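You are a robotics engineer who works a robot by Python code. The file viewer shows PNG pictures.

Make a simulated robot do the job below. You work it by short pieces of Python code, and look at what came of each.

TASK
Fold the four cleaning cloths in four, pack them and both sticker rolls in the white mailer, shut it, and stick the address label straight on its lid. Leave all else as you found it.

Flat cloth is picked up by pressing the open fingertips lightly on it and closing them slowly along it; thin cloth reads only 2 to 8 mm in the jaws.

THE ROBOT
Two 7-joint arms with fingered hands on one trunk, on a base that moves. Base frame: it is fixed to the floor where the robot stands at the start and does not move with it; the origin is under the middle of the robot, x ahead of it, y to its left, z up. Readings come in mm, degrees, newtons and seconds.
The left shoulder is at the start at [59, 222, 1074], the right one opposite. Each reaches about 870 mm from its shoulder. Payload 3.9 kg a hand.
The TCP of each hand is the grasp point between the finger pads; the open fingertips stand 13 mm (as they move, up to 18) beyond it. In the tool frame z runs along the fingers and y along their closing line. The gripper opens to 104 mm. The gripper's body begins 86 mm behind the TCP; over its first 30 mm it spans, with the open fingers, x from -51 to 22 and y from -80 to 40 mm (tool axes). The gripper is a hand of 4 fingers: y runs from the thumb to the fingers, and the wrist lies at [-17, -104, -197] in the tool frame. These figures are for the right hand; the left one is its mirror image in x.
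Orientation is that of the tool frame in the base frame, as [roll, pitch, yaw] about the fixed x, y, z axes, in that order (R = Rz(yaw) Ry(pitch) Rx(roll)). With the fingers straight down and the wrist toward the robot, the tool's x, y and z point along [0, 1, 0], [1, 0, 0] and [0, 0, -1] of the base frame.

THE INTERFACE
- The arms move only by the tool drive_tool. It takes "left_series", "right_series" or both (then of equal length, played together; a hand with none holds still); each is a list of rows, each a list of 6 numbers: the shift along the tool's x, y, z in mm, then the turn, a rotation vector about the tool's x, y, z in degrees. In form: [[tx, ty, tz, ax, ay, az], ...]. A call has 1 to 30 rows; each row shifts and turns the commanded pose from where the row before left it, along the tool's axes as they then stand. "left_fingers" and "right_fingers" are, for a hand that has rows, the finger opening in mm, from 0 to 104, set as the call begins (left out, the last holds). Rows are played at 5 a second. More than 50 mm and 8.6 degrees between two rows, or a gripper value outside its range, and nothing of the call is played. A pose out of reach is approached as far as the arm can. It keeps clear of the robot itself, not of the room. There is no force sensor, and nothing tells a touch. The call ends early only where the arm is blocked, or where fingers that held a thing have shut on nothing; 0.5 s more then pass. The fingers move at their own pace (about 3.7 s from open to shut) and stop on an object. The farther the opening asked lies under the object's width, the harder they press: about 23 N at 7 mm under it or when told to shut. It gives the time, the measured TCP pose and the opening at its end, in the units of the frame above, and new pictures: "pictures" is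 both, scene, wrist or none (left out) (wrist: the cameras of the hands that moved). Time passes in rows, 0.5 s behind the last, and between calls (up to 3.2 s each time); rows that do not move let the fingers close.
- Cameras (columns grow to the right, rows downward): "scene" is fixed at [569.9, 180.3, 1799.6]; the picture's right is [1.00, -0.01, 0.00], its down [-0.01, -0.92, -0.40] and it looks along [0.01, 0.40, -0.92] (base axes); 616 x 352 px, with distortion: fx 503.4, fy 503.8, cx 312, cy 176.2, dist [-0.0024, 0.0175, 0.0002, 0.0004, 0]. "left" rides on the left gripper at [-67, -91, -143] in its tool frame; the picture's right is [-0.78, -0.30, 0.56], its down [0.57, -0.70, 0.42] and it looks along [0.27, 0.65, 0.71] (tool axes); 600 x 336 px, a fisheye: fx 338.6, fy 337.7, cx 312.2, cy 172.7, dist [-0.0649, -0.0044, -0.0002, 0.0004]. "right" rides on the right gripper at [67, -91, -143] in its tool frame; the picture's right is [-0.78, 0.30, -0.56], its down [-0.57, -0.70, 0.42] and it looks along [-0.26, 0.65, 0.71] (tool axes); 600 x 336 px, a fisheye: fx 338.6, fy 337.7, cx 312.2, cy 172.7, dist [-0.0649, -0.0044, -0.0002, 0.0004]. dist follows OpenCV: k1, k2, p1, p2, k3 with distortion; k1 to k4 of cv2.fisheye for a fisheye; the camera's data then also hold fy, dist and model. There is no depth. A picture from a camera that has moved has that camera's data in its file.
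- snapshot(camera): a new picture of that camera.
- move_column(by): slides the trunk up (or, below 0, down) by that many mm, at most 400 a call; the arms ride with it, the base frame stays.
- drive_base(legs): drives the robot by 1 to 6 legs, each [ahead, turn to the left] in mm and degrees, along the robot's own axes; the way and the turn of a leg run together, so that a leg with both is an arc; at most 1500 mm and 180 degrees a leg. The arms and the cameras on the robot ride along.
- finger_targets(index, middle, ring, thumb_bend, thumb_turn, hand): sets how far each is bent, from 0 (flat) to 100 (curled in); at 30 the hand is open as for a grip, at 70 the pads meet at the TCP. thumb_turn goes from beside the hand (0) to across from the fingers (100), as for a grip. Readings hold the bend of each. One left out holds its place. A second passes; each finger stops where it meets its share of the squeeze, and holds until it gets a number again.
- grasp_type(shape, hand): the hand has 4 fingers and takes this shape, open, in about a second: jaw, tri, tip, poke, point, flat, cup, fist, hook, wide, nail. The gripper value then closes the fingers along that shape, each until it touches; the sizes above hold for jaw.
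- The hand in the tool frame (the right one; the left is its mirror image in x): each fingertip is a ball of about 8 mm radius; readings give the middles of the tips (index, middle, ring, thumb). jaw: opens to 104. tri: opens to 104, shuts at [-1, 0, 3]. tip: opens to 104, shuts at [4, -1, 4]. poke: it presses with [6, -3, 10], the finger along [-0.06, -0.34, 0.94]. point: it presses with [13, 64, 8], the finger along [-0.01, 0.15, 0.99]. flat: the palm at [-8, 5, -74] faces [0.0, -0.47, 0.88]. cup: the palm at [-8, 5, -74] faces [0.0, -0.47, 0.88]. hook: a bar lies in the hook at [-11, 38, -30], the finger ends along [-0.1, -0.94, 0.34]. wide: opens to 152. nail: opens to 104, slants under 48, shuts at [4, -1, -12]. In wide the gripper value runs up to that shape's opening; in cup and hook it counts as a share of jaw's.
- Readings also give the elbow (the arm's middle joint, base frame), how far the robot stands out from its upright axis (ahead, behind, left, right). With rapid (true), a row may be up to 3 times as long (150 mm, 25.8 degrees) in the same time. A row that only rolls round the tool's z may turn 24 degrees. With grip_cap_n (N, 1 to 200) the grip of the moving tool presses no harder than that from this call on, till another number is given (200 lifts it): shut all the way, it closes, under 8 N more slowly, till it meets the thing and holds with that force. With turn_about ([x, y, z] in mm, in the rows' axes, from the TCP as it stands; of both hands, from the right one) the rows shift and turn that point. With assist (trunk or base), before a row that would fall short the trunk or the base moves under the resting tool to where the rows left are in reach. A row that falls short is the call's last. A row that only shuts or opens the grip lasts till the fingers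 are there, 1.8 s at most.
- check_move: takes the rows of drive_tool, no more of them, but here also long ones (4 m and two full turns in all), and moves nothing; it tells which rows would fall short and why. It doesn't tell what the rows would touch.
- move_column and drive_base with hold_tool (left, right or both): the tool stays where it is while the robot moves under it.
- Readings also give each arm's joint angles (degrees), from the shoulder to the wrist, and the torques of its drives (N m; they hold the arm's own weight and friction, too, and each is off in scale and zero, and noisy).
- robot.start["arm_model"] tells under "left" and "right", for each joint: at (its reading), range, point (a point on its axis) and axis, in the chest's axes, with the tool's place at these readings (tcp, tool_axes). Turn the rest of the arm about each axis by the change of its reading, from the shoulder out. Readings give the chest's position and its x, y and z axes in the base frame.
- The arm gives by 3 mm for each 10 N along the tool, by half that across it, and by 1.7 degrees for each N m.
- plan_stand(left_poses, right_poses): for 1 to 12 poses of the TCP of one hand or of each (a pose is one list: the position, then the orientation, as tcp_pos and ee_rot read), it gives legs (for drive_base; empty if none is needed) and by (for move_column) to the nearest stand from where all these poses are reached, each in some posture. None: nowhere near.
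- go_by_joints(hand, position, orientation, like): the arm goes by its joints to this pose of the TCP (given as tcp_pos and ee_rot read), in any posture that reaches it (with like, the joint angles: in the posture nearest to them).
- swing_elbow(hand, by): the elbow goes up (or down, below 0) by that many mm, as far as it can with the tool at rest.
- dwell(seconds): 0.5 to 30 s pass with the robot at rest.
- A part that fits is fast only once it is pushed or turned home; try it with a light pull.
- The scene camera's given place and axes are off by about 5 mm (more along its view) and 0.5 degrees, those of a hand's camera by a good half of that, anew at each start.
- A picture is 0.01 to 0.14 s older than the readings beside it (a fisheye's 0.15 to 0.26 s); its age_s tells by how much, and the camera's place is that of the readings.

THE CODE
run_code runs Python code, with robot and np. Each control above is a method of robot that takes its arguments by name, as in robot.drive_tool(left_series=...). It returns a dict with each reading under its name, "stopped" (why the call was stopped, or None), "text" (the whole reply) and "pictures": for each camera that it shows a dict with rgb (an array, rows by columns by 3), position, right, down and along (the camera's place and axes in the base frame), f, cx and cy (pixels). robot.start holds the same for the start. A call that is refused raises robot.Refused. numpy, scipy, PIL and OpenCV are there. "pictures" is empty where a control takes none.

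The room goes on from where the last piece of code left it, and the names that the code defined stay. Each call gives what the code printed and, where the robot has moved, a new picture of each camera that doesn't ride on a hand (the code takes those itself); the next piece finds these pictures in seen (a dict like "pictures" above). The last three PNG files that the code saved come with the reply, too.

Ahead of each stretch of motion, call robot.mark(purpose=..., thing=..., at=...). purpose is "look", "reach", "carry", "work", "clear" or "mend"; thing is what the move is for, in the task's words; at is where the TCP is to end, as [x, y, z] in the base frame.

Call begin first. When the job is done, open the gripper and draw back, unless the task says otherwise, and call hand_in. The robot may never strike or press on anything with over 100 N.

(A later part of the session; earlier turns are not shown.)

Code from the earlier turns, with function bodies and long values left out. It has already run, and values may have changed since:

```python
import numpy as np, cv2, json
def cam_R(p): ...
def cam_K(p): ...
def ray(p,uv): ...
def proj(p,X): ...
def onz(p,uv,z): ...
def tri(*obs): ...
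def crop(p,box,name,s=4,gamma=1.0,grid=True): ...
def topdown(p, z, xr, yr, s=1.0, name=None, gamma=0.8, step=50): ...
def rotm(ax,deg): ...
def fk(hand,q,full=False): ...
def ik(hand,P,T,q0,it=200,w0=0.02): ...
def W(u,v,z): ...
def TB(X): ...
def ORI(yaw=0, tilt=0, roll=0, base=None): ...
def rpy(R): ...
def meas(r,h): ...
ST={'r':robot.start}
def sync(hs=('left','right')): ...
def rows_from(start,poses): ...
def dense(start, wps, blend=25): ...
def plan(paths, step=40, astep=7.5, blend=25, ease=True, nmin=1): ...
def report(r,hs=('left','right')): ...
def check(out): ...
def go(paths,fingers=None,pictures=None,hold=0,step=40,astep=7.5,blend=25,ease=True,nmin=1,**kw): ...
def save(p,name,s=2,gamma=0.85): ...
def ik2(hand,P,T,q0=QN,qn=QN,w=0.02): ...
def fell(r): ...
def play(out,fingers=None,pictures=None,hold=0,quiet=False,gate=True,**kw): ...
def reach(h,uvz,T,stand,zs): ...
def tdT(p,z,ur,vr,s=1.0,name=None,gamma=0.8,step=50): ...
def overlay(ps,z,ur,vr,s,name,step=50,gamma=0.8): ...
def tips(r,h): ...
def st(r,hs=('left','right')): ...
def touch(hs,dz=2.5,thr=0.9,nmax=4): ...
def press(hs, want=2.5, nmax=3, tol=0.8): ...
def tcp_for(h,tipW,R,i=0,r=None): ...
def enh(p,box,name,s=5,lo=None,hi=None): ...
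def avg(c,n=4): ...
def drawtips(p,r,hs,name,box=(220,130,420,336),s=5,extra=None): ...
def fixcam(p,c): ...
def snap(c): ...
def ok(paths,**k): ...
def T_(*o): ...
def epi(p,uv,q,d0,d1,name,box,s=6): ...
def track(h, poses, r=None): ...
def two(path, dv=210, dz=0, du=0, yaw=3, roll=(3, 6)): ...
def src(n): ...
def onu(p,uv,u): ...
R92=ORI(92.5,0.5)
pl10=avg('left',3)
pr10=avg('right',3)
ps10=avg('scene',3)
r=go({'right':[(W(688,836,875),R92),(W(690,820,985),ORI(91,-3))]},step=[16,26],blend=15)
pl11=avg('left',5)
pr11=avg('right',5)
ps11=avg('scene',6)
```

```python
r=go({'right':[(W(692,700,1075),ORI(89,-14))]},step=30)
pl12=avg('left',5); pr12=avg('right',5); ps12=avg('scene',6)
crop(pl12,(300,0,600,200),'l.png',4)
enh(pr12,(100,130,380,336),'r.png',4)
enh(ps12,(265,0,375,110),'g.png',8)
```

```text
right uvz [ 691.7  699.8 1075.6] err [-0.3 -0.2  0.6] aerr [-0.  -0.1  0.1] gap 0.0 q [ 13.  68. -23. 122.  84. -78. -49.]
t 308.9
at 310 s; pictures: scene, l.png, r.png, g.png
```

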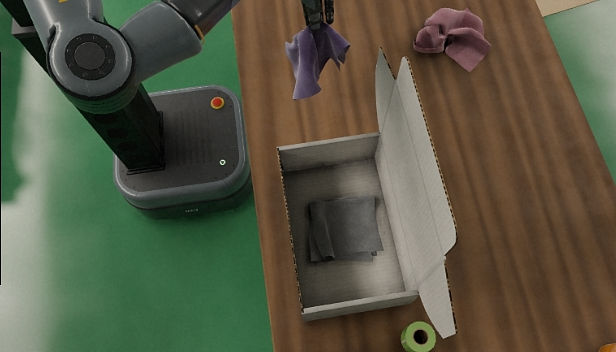

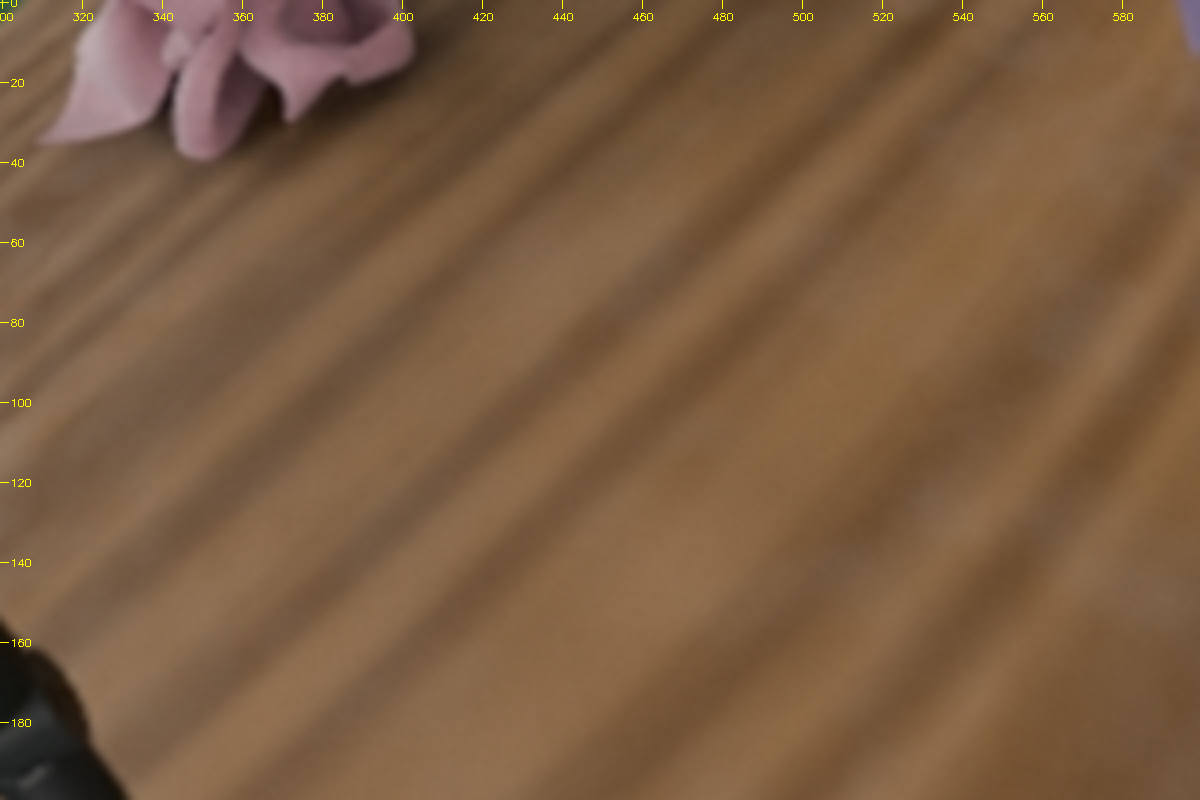

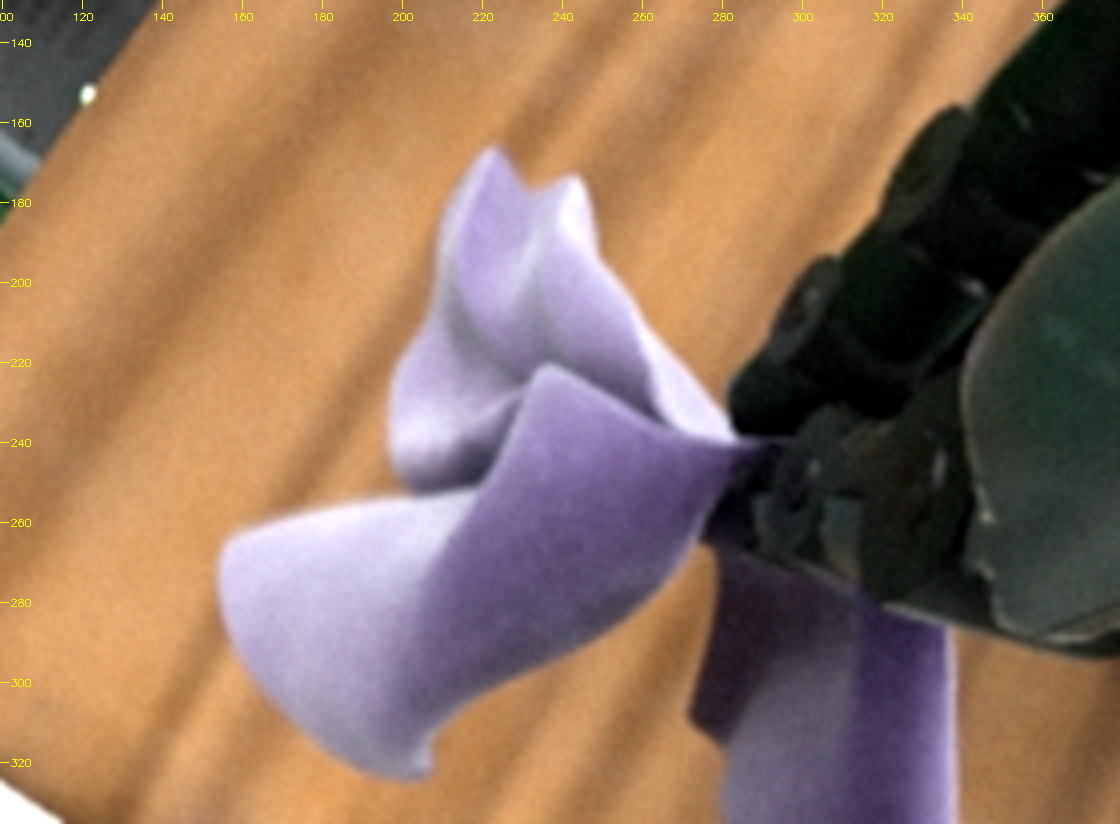

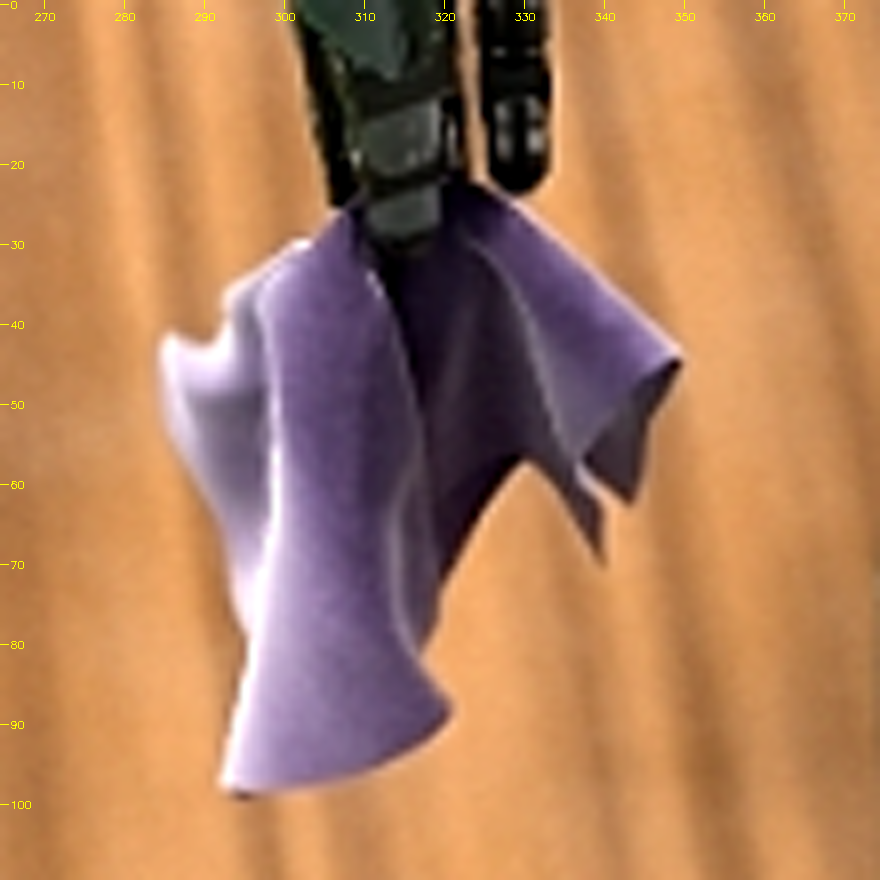

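```python
print(TB(meas(ST['r'],'right')[0]))
T_((pr12,(155,268)),(ps12,(293,98)))
T_((pr12,(206,322)),(ps12,(321,88)))
T_((pr12,(223,166)),(ps12,(285,42)))
T_((pr12,(235,221)),(ps12,(297,37)))
T_((pr12,(198,245)),(ps12,(295,78)))
T_((pr12,(272,308)),(ps12,(340,70)))
T_((pr12,(272,308)),(ps12,(342,62)))
crop(pl12,(0,0,600,336),'l.png',2)
```

```text
[ 691.7  699.8 1075.6]
[638.9 640.2 938.1] [[1.9, 1.4], [-1.0, 0.1]] dist to right 159 to left 391
[691.6 624.9 981.9] [[3.9, 1.5], [-1.5, 0.6]] dist to right 120 to left 409
[640.  734.7 994.9] [[1.0, 0.7], [-0.4, 0.1]] dist to right 102 to left 304
[ 658.3  689.1 1061.2] [[2.8, 1.2], [-0.8, 0.3]] dist to right 38 to left 365
[654.7 677.7 952.2] [[-3.9, -2.0], [1.8, -0.5]] dist to right 131 to left 353
[735.8 661.2 978.6] [[4.0, 0.6], [-1.4, 1.0]] dist to right 113 to left 378
[733.9 662.1 998. ] [[11.9, 1.9], [-3.9, 2.8]] dist to right 96 to left 379
at 310 s; pictures: l.png
```

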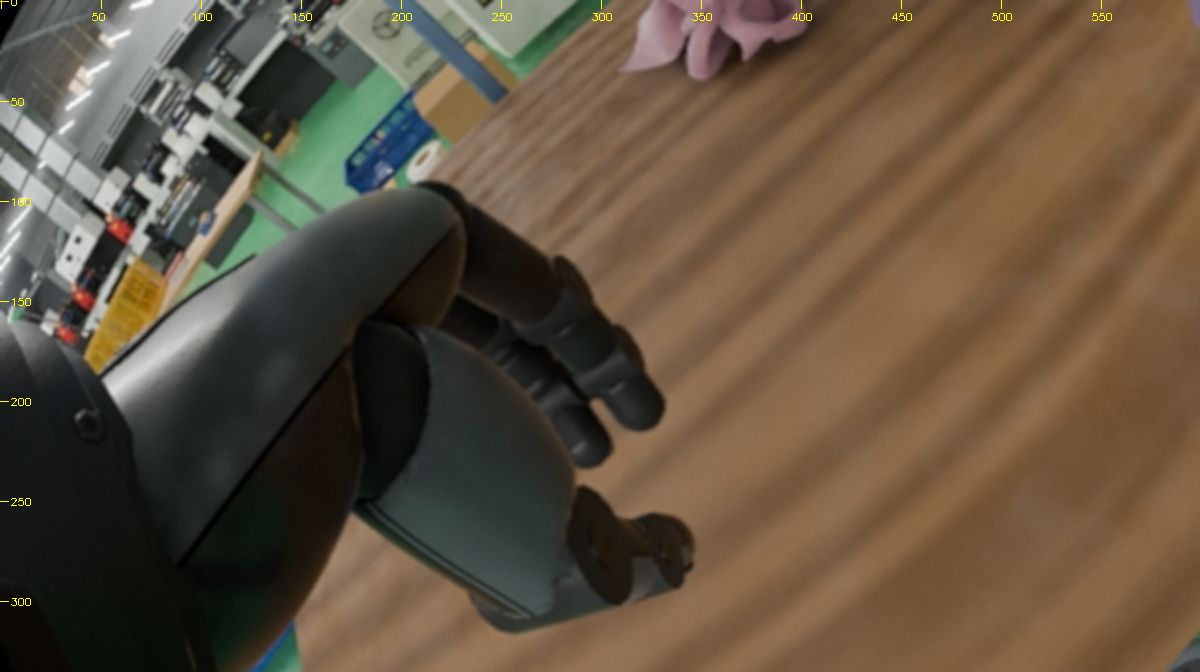

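```python
CAMT={'left':(np.array([-67,-91,-143.]),np.array([[-0.78,-0.30,0.56],[0.57,-0.70,0.42],[0.27,0.65,0.71]])),
      'right':(np.array([67,-91,-143.]),np.array([[-0.78,0.30,-0.56],[-0.57,-0.70,0.42],[-0.26,0.65,0.71]]))}
def vcam(h,P,R):
    p=dict(pl12 if h=='left' else pr12); o,A=CAMT[h]
    p['position']=P+R@o; p['right'],p['down'],p['along']=[R@a/np.linalg.norm(a) for a in A]
    return p
pts=np.array([W(692,700,1075),W(640,700,950),W(750,700,950),W(692,700,850)])
for uvz,o in [((640,900,960),(0,0,-80)),((640,900,960),(-20,0,-80)),((640,900,920),(-15,0,-70)),((640,920,930),(-30,10,-60)),((620,880,920),(0,0,-70)),((700,900,930),(-30,0,-75))]:
    P=W(*uvz); R=ORI(*o)
    print(uvz,o,proj(vcam('left',P,R),pts).round().tolist(), ok({'left':[(P,R)]}))
print(ST['r']['left_joint angles'])
```

```text
(640, 900, 960) (0, 0, -80) [[506.0, 160.0], [440.0, 273.0], [396.0, 195.0], [352.0, 281.0]] ok
(640, 900, 960) (-20, 0, -80) [[463.0, 108.0], [407.0, 220.0], [351.0, 144.0], [319.0, 234.0]] ok
(640, 900, 920) (-15, 0, -70) [[510.0, 64.0], [466.0, 188.0], [402.0, 114.0], [376.0, 212.0]] ok
(640, 920, 930) (-30, 10, -60) [[441.0, 21.0], [436.0, 145.0], [355.0, 97.0], [362.0, 192.0]] ok
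(620, 880, 920) (0, 0, -70) [[529.0, 81.0], [477.0, 211.0], [422.0, 134.0], [387.0, 233.0]] ok
(700, 900, 930) (-30, 0, -75) [[504.0, 91.0], [454.0, 210.0], [386.0, 134.0], [360.0, 230.0]] ok
[62.0, 48.2, -121.2, 115.7, -9.8, -62.7, 123.3]
at 311 s; pictures: scene
```

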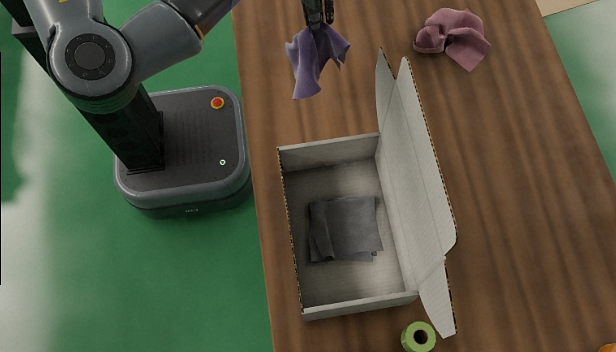

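```python
robot.mark(purpose='look',thing='lilac cleaning cloth',at=W(680,900,945).tolist())
r=go({'left':[(W(680,900,945),ORI(-20,0,-72))]},step=40,astep=8.3)
pl13=avg('left',5); pr13=avg('right',4); ps13=avg('scene',5)
crop(pl13,(0,0,600,336),'l.png',2)
enh(pl13,(330,60,540,270),'g.png',5)
```

```text
left uvz [678.8 900.5 944.7] err [-1.2  0.5 -0.3] aerr [-0.3 -0.1 -0.3] gap 26.3 q [ 10.  27. -56.  72. -32.  31. 128.]
t 313.0
at 313 s; pictures: scene, l.png, g.png
```

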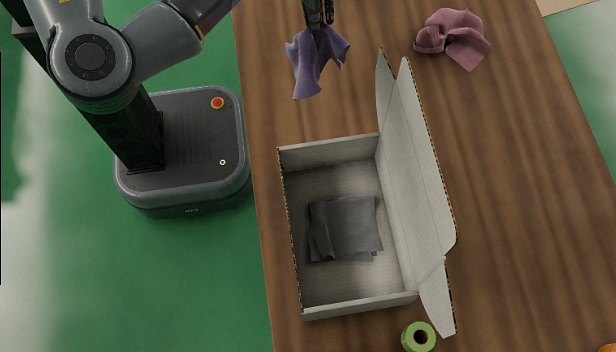

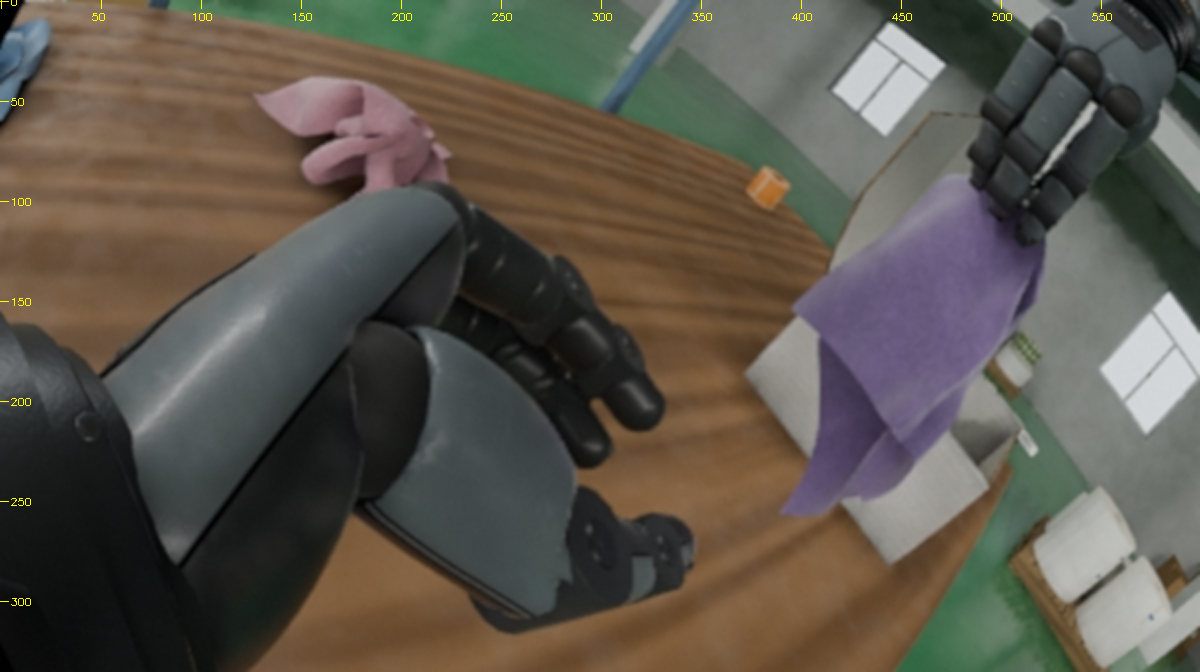

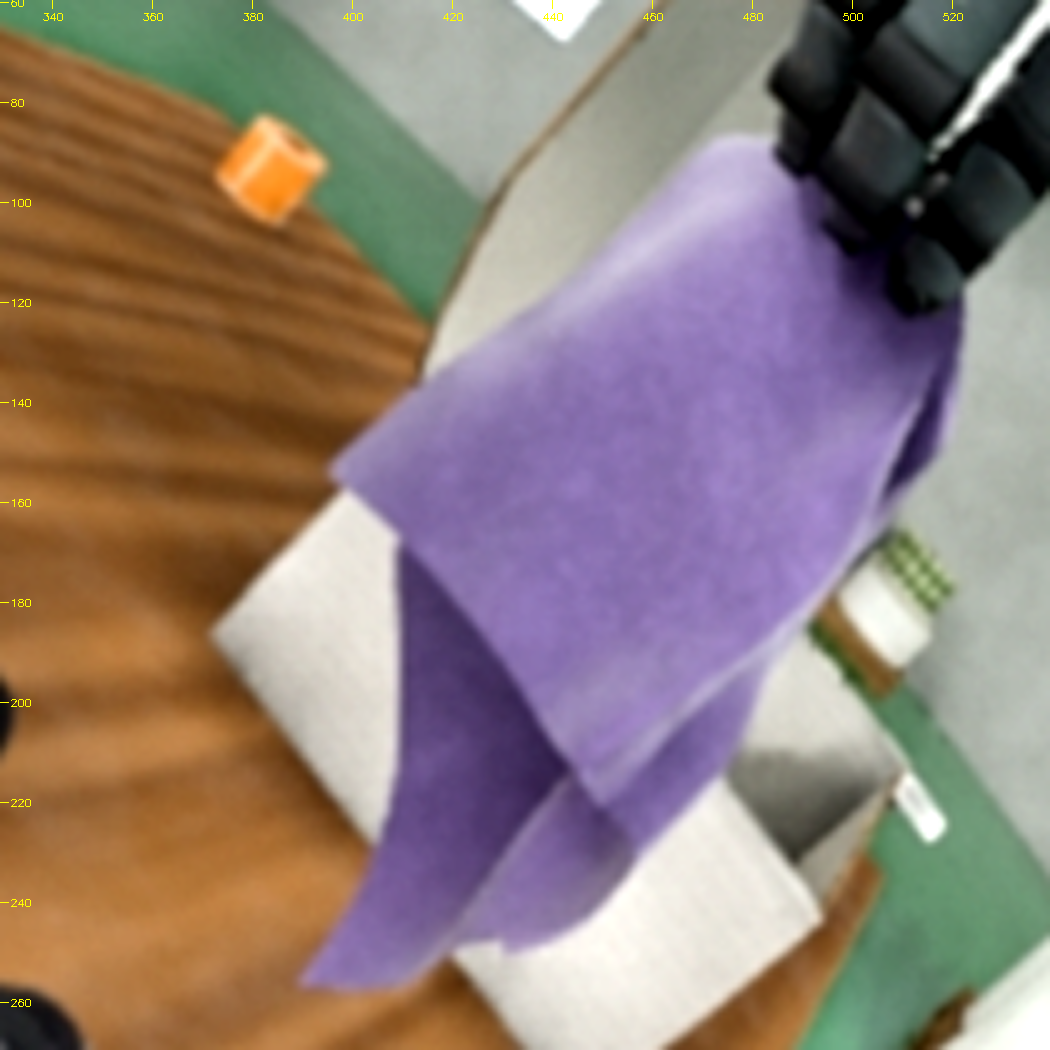

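```python
def onv(p,uv,v):
    d=TB(ray(p,uv)); o=TB(p['position']); return (o+d*((v-o[1])/d[:,1])[:,None]).round(1)
print(onv(pl13,[(390,257),(430,250),(395,153),(449,221)],720))
robot.mark(purpose='mend',thing='lilac cleaning cloth',at=W(700,745,1150).tolist())
pth={'right':[(W(700,745,1150),ORI(15,0))]}
print(ok(pth))
print(track('right',plan(pth)['right'])[::3].round())
r=go(pth,step=25,astep=6.5)
r=robot.dwell(seconds=1.0); ST['r']=r
pl14=avg('left',5); pr14=avg('right',4); ps14=avg('scene',5)
crop(pl14,(300,0,600,300),'l.png',3.5)
crop(pr14,(0,0,600,336),'r.png',2)
enh(ps14,(265,0,375,110),'g.png',8)
```

```text
[[658.8 720.  876. ]
 [637.2 720.  917.7]
 [737.1 720.  954.7]
 [647.2 720.  952.7]]
ok
[[ 12.  69. -22. 123.  84. -76. -45.   0.   0.]
 [  5.  70. -16. 130.  76. -68. -24.   0.   0.]
 [ -2.  69. -12. 137.  63. -65.   1.   0.   0.]
 [ -4.  65. -12. 142.  46. -68.  26.   0.   0.]]
right uvz [ 699.5  744.6 1150.8] err [-0.5 -0.4  0.8] aerr [-0.   0.   0.2] gap 0.0 q [ -5.  50. -12. 144.  34. -80.  30.]
t 316.1
at 318 s; pictures: scene, l.png, r.png, g.png
```

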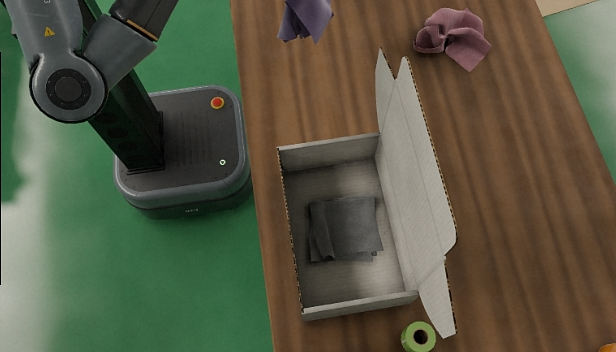

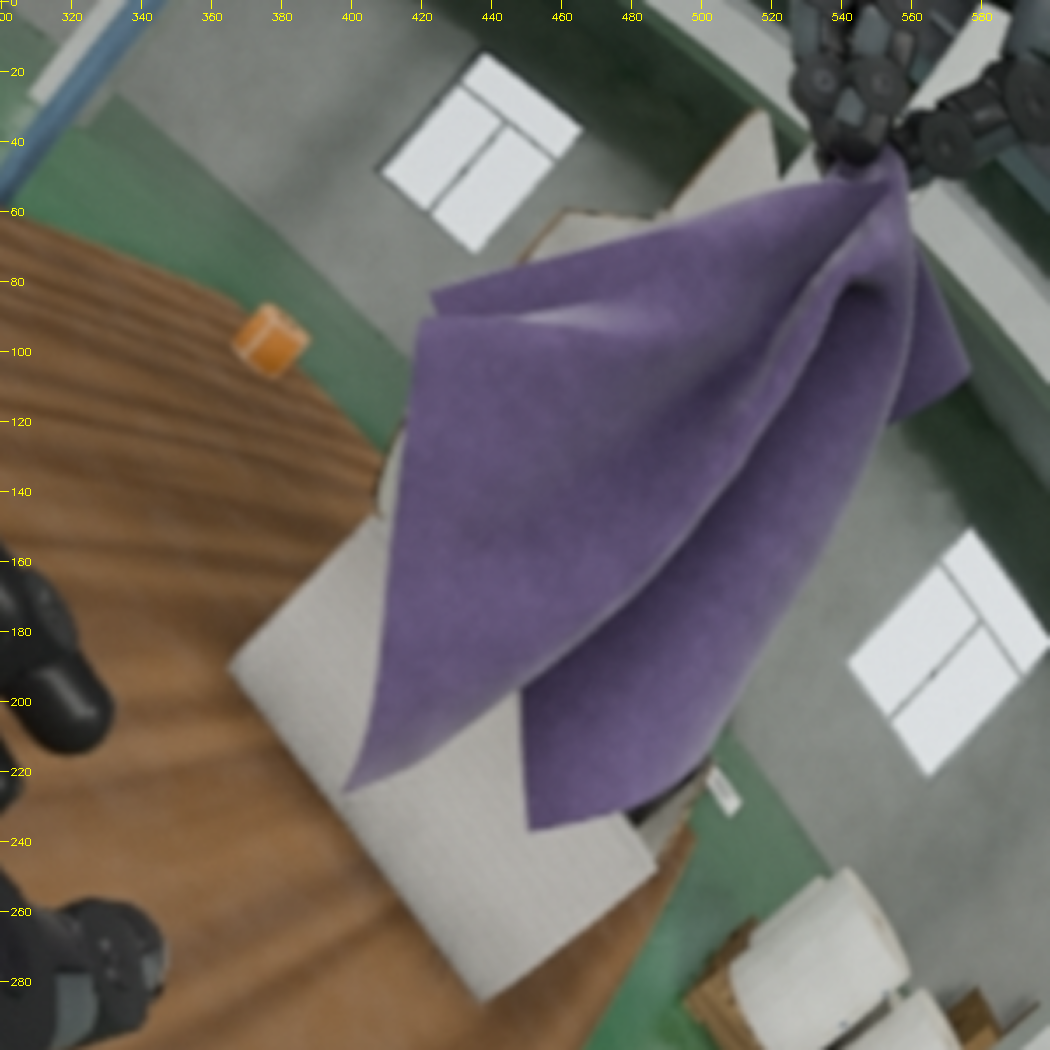

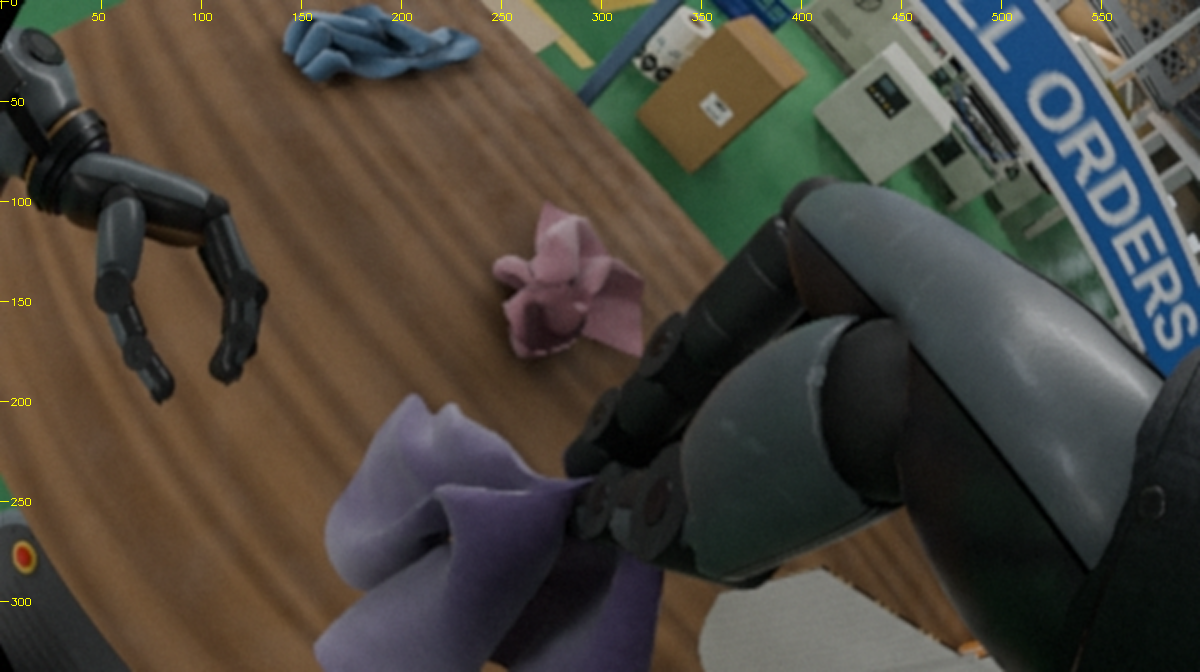

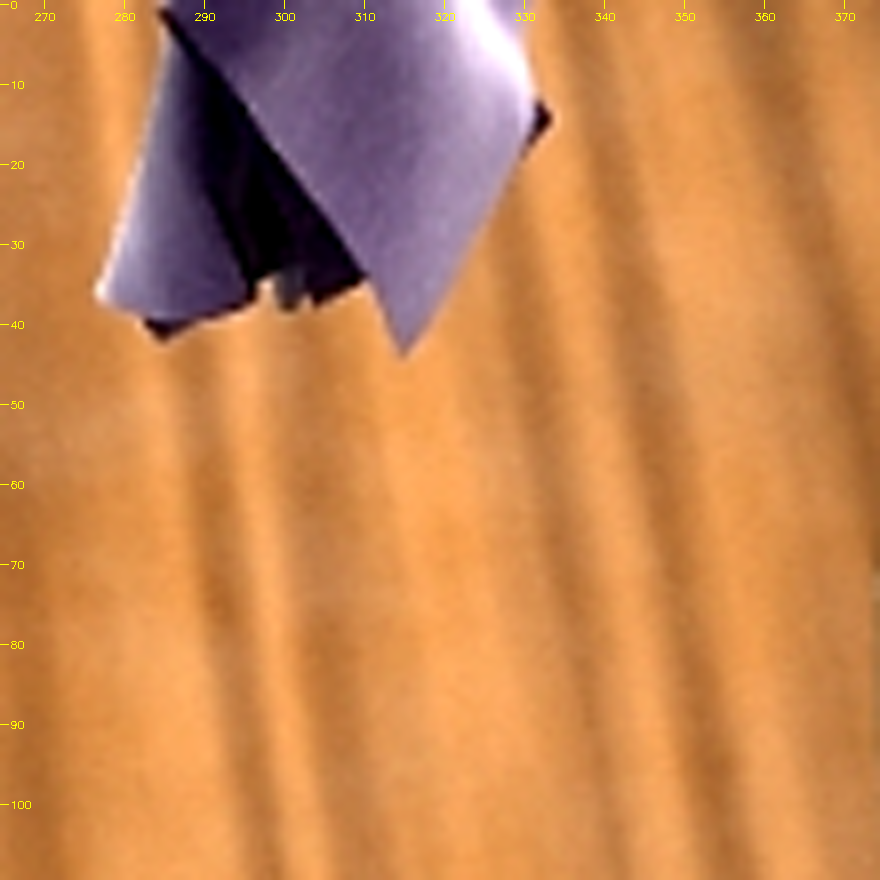

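```python
for a in [(398,226),(451,237)]:
    for b in [(304,37.5),(300,38),(285,42),(296,37)]:
        print(a,b,end=' '); T_((pl14,a),(ps14,b))
for v in (720,740,760,780,800): print(v,onv(pl14,[(398,226),(451,237)],v).tolist())
print(TB(pl14['position']))
```

```text
(398, 226) (304, 37.5) [677.9 784.6 936.5] [[-5.0, -8.4], [-3.7, 1.1]] dist to right 219 to left 116
(398, 226) (300, 38) [673.5 785.7 936.4] [[-2.5, -4.1], [-1.8, 0.5]] dist to right 220 to left 115
(398, 226) (285, 42) [657.2 785.1 934.5] [[8.0, 12.3], [5.6, -1.6]] dist to right 224 to left 118
(398, 226) (296, 37) [669.2 789.5 937.6] [[-0.2, -0.3], [-0.1, 0.0]] dist to right 220 to left 112
(451, 237) (304, 37.5) [658.3 765.  961.7] [[-15.4, -23.9], [-11.9, 2.0]] dist to right 195 to left 138
(451, 237) (300, 38) [654.2 765.6 961.4] [[-13.0, -19.9], [-9.9, 1.6]] dist to right 196 to left 138
(451, 237) (285, 42) [638.3 763.1 958.9] [[-3.1, -4.5], [-2.3, 0.4]] dist to right 202 to left 144
(451, 237) (296, 37) [650.2 769.1 962.1] [[-10.8, -16.3], [-8.1, 1.3]] dist to right 197 to left 135
720 [[678.9, 720.0, 905.7], [633.5, 720.0, 944.0]]
740 [[676.1, 740.0, 914.9], [633.5, 740.0, 950.8]]
760 [[673.2, 760.0, 924.1], [633.4, 760.0, 957.6]]
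780 [[670.3, 780.0, 933.3], [633.4, 780.0, 964.4]]
800 [[667.4, 800.0, 942.5], [633.4, 800.0, 971.2]]
[ 632.9 1040.4 1052.9]
at 318 s; pictures: none, as the robot has not moved
```

```python
robot.mark(purpose='mend',thing='lilac cleaning cloth',at=W(671,783,948).tolist())
RL=ORI(-10,0,-78)
r=go({'left':[(W(678,828,954),RL)]},fingers={'left':32},step=25)
pl15=avg('left',5); pr15=avg('right',4); ps15=avg('scene',5)
crop(pl15,(260,100,520,336),'l.png',4)
crop(pr15,(0,100,330,336),'r.png',3)
enh(ps15,(265,0,345,70),'g.png',10)
```

```text
left uvz [676.3 828.4 954. ] err [-1.7  0.4  0. ] aerr [-0.1  0.  -0.1] gap 33.4 q [  3.  13. -51.  71. -29.  22. 119.]
t 318.8
at 319 s; pictures: scene, l.png, r.png, g.png
```

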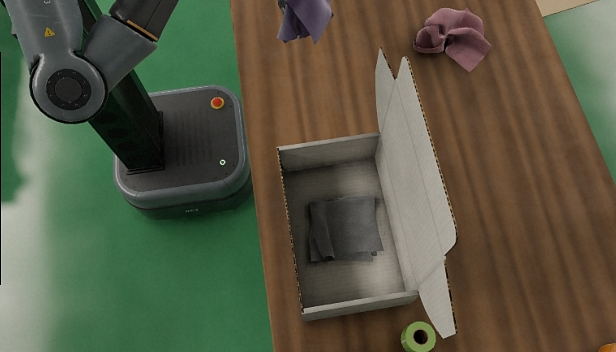

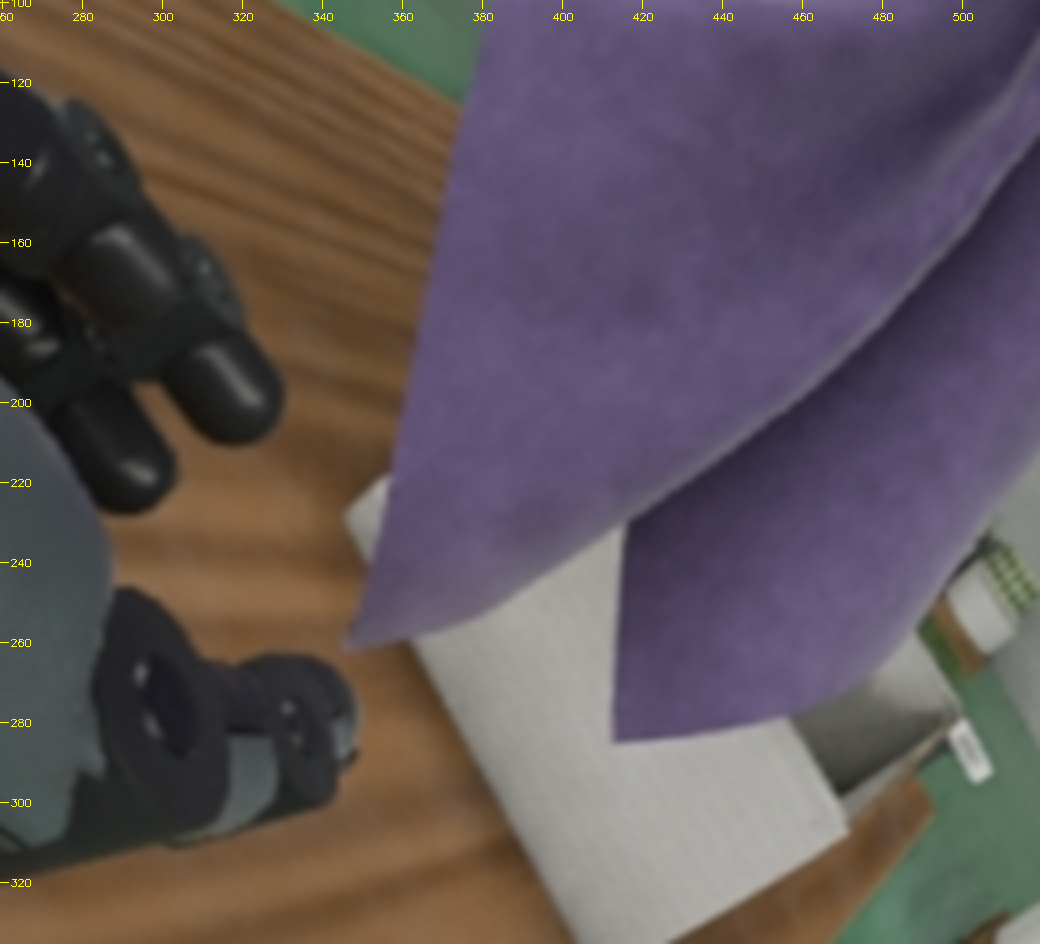

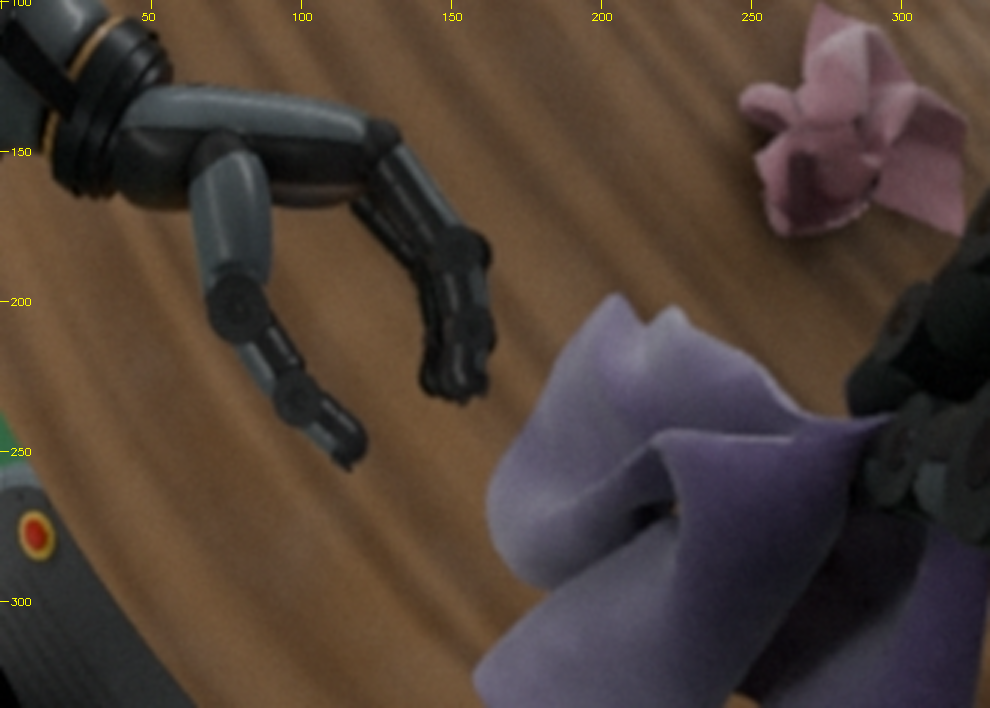

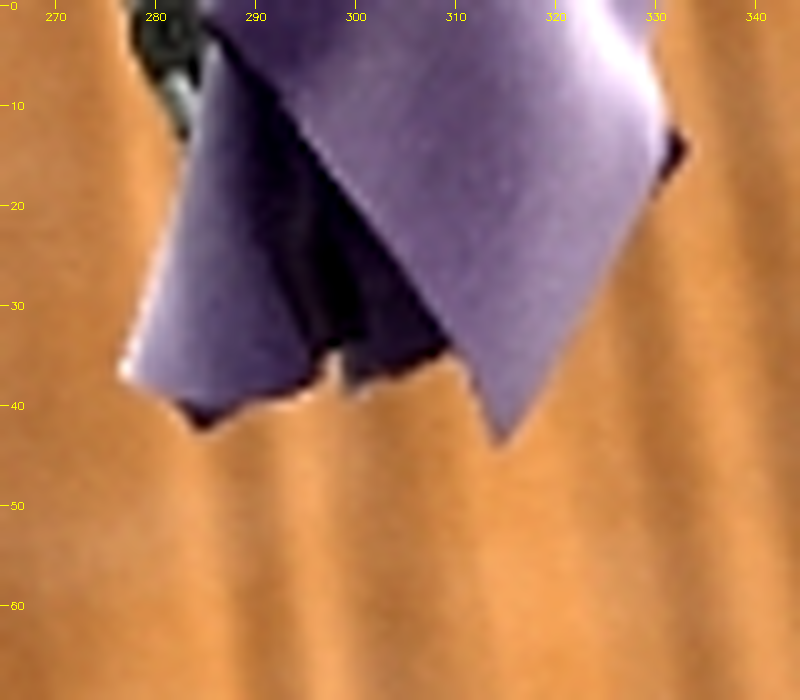

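```python
T_((pl14,(398,226)),(pl15,(346,262)))
T_((pl14,(451,237)),(pl15,(413,285)))
T_((pl15,(346,262)),(ps15,(299.5,39)))
T_((pl15,(413,285)),(ps15,(285,42.5)))
def edge3(pA,polyA,pB,ptsB):
    # points of an edge seen in B, matched along the polyline in A by least epipolar error
    polyA=np.array(polyA,float); t=np.r_[0,np.cumsum(np.linalg.norm(np.diff(polyA,axis=0),axis=1))]
    s=np.linspace(0,t[-1],120); Q=np.stack([np.interp(s,t,polyA[:,k]) for k in (0,1)],1)
    for b in ptsB:
        best=min(((np.abs(np.array(tri((pA,tuple(q)),(pB,b))[1])).sum(),i) for i,q in enumerate(Q)))
        X,e=tri((pA,tuple(Q[best[1]])),(pB,b)); print(b,Q[best[1]].round(),TB(X),e)
edge3(pl14,[(398,226),(404,210),(408,190),(412,140),(420,91)],pl15,[(353,240),(358,215),(366,170)])
edge3(pl14,[(398,226),(420,215),(448,195),(480,170)],pl15,[(365,258),(385,249),(415,230)])
print(tips(ST['r'],'left'))
```

```text
[672.2 769.3 928.9] [[0.2, -0.7], [-0.4, 0.8]] dist to right 225 to left 64
[634.1 744.2 953.1] [[0.3, -1.1], [-0.6, 1.3]] dist to right 208 to left 94
[672.3 781.8 937.5] [[-2.1, -5.2], [-1.6, 0.7]] dist to right 218 to left 50
[637.9 759.6 961. ] [[-3.1, -6.5], [-2.4, 0.6]] dist to right 200 to left 79
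(353, 240) [404. 208.] [678.3 780.4 948.8] [[0.1, -0.2], [-0.1, 0.2]]
(358, 215) [408. 188.] [686.2 788.9 965.2] [[0.1, -0.3], [-0.2, 0.3]]
(366, 170) [411. 153.] [703.8 793.4 987.6] [[0.1, -0.2], [-0.2, 0.2]]
(365, 258) [412. 219.] [669.2 760.  939.5] [[-0.0, 0.0], [0.0, -0.0]]
(385, 249) [427. 210.] [666.5 756.6 954.8] [[0.0, -0.1], [-0.1, 0.1]]
(415, 230) [451. 193.] [662.1 763.5 983.4] [[-0.0, 0.1], [0.0, -0.1]]
[[697.7 817.9 961.9]
 [698.6 822.7 942.4]
 [700.5 829.8 921.8]
 [651.6 831.4 953.6]]
at 319 s; pictures: none, as the robot has not moved
```

```python
r=go({'left':[(W(676,776,947),RL)]},step=16)
pl16=avg('left',4)
drawtips(pl16,r,['left'],'l.png',box=(240,130,440,336),s=5)
crop(pl16,(240,130,440,336),'g.png',5)
```

```text
left uvz [674.3 776.2 947.6] err [-1.7  0.2  0.6] aerr [-0.2 -0.1 -0.1] gap 33.4 q [  4.   4. -52.  64. -28.  21. 114.]
t 320.3
at 320 s; pictures: scene, l.png, g.png
```

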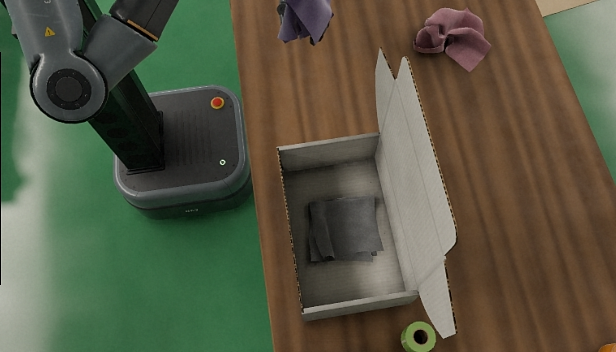

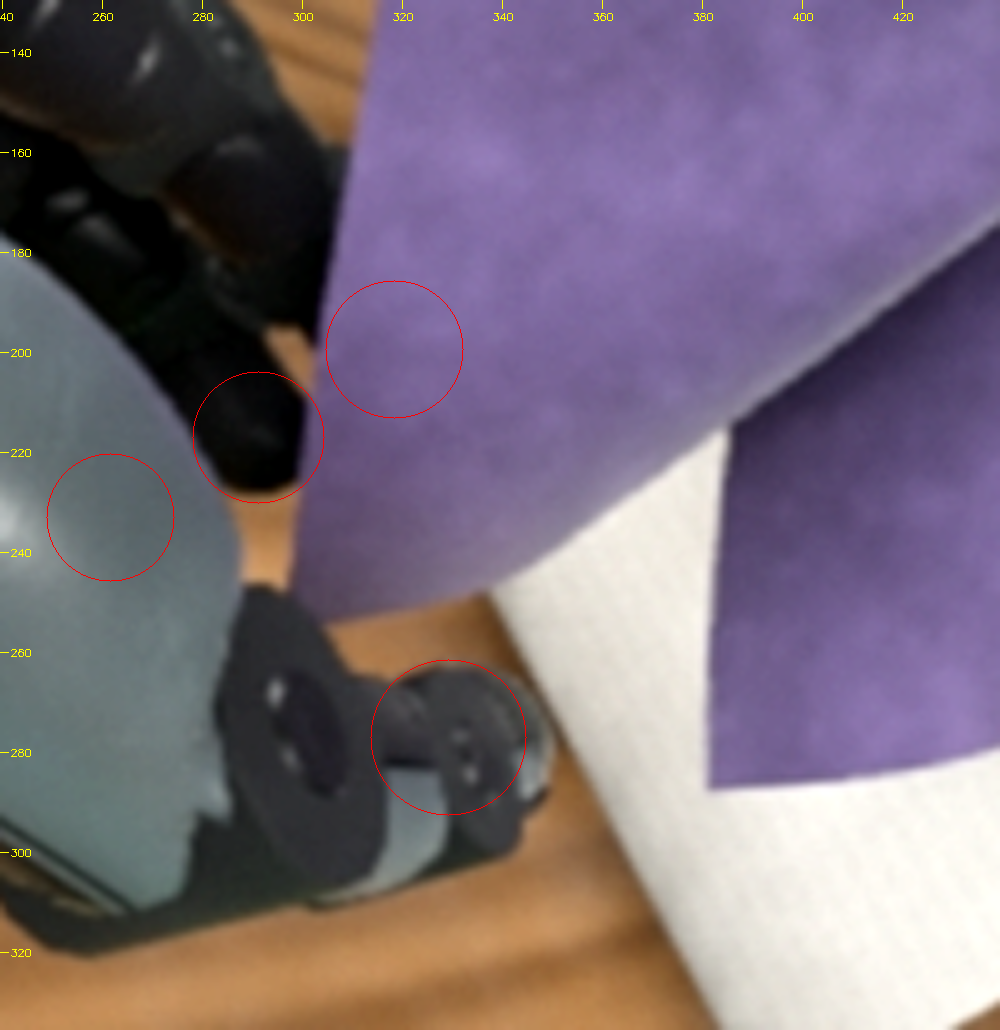

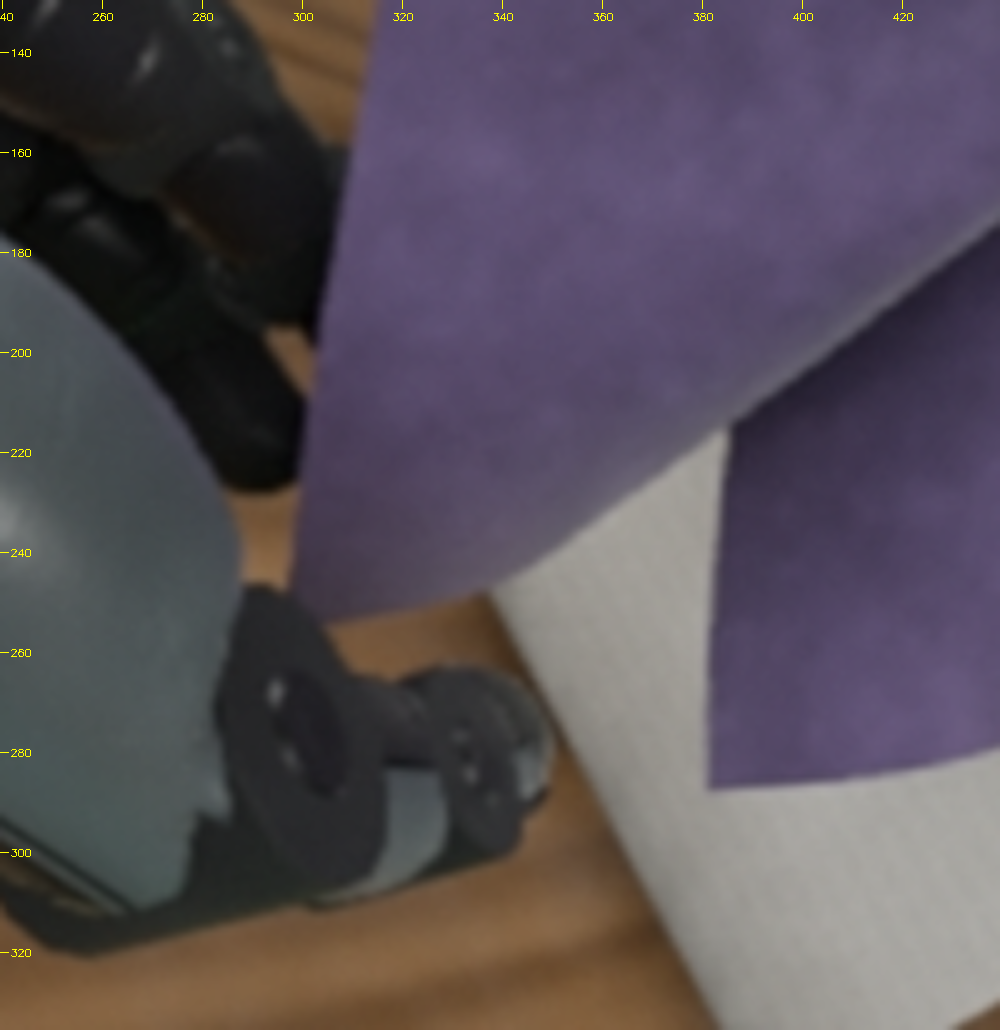

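```python
r=play({'left':[]},fingers={'left':0},hold=7)
pl17=avg('left',2)
crop(pl17,(240,130,440,336),'g.png',4)
pth={'left':[(W(686,850,1020),ORI(-8,0,-55)),(W(700,905,1145),ORI(0,0,-25))]}
print(ok(pth))
r=go(pth,step=28,blend=40)
pl18=avg('left',3); pr18=avg('right',3)
crop(pl18,(0,0,600,336),'l.png',2)
crop(pr18,(0,0,600,336),'r.png',2)
```

```text
left uvz [674.4 776.  947.4] err [-1.6  0.   0.4] aerr [-0.2 -0.1 -0.1] gap 0.0 q [  4.   4. -52.  63. -28.  21. 114.]
t 323.8
ok
left uvz [ 698.3  905.8 1145.8] err [-1.7  0.8  0.8] aerr [-0.1 -0.1 -0.3] gap 0.0 q [ 63.  52. -88. 134.  18. -68. 121.]
t 326.8
at 327 s; pictures: scene, g.png, l.png, r.png
```

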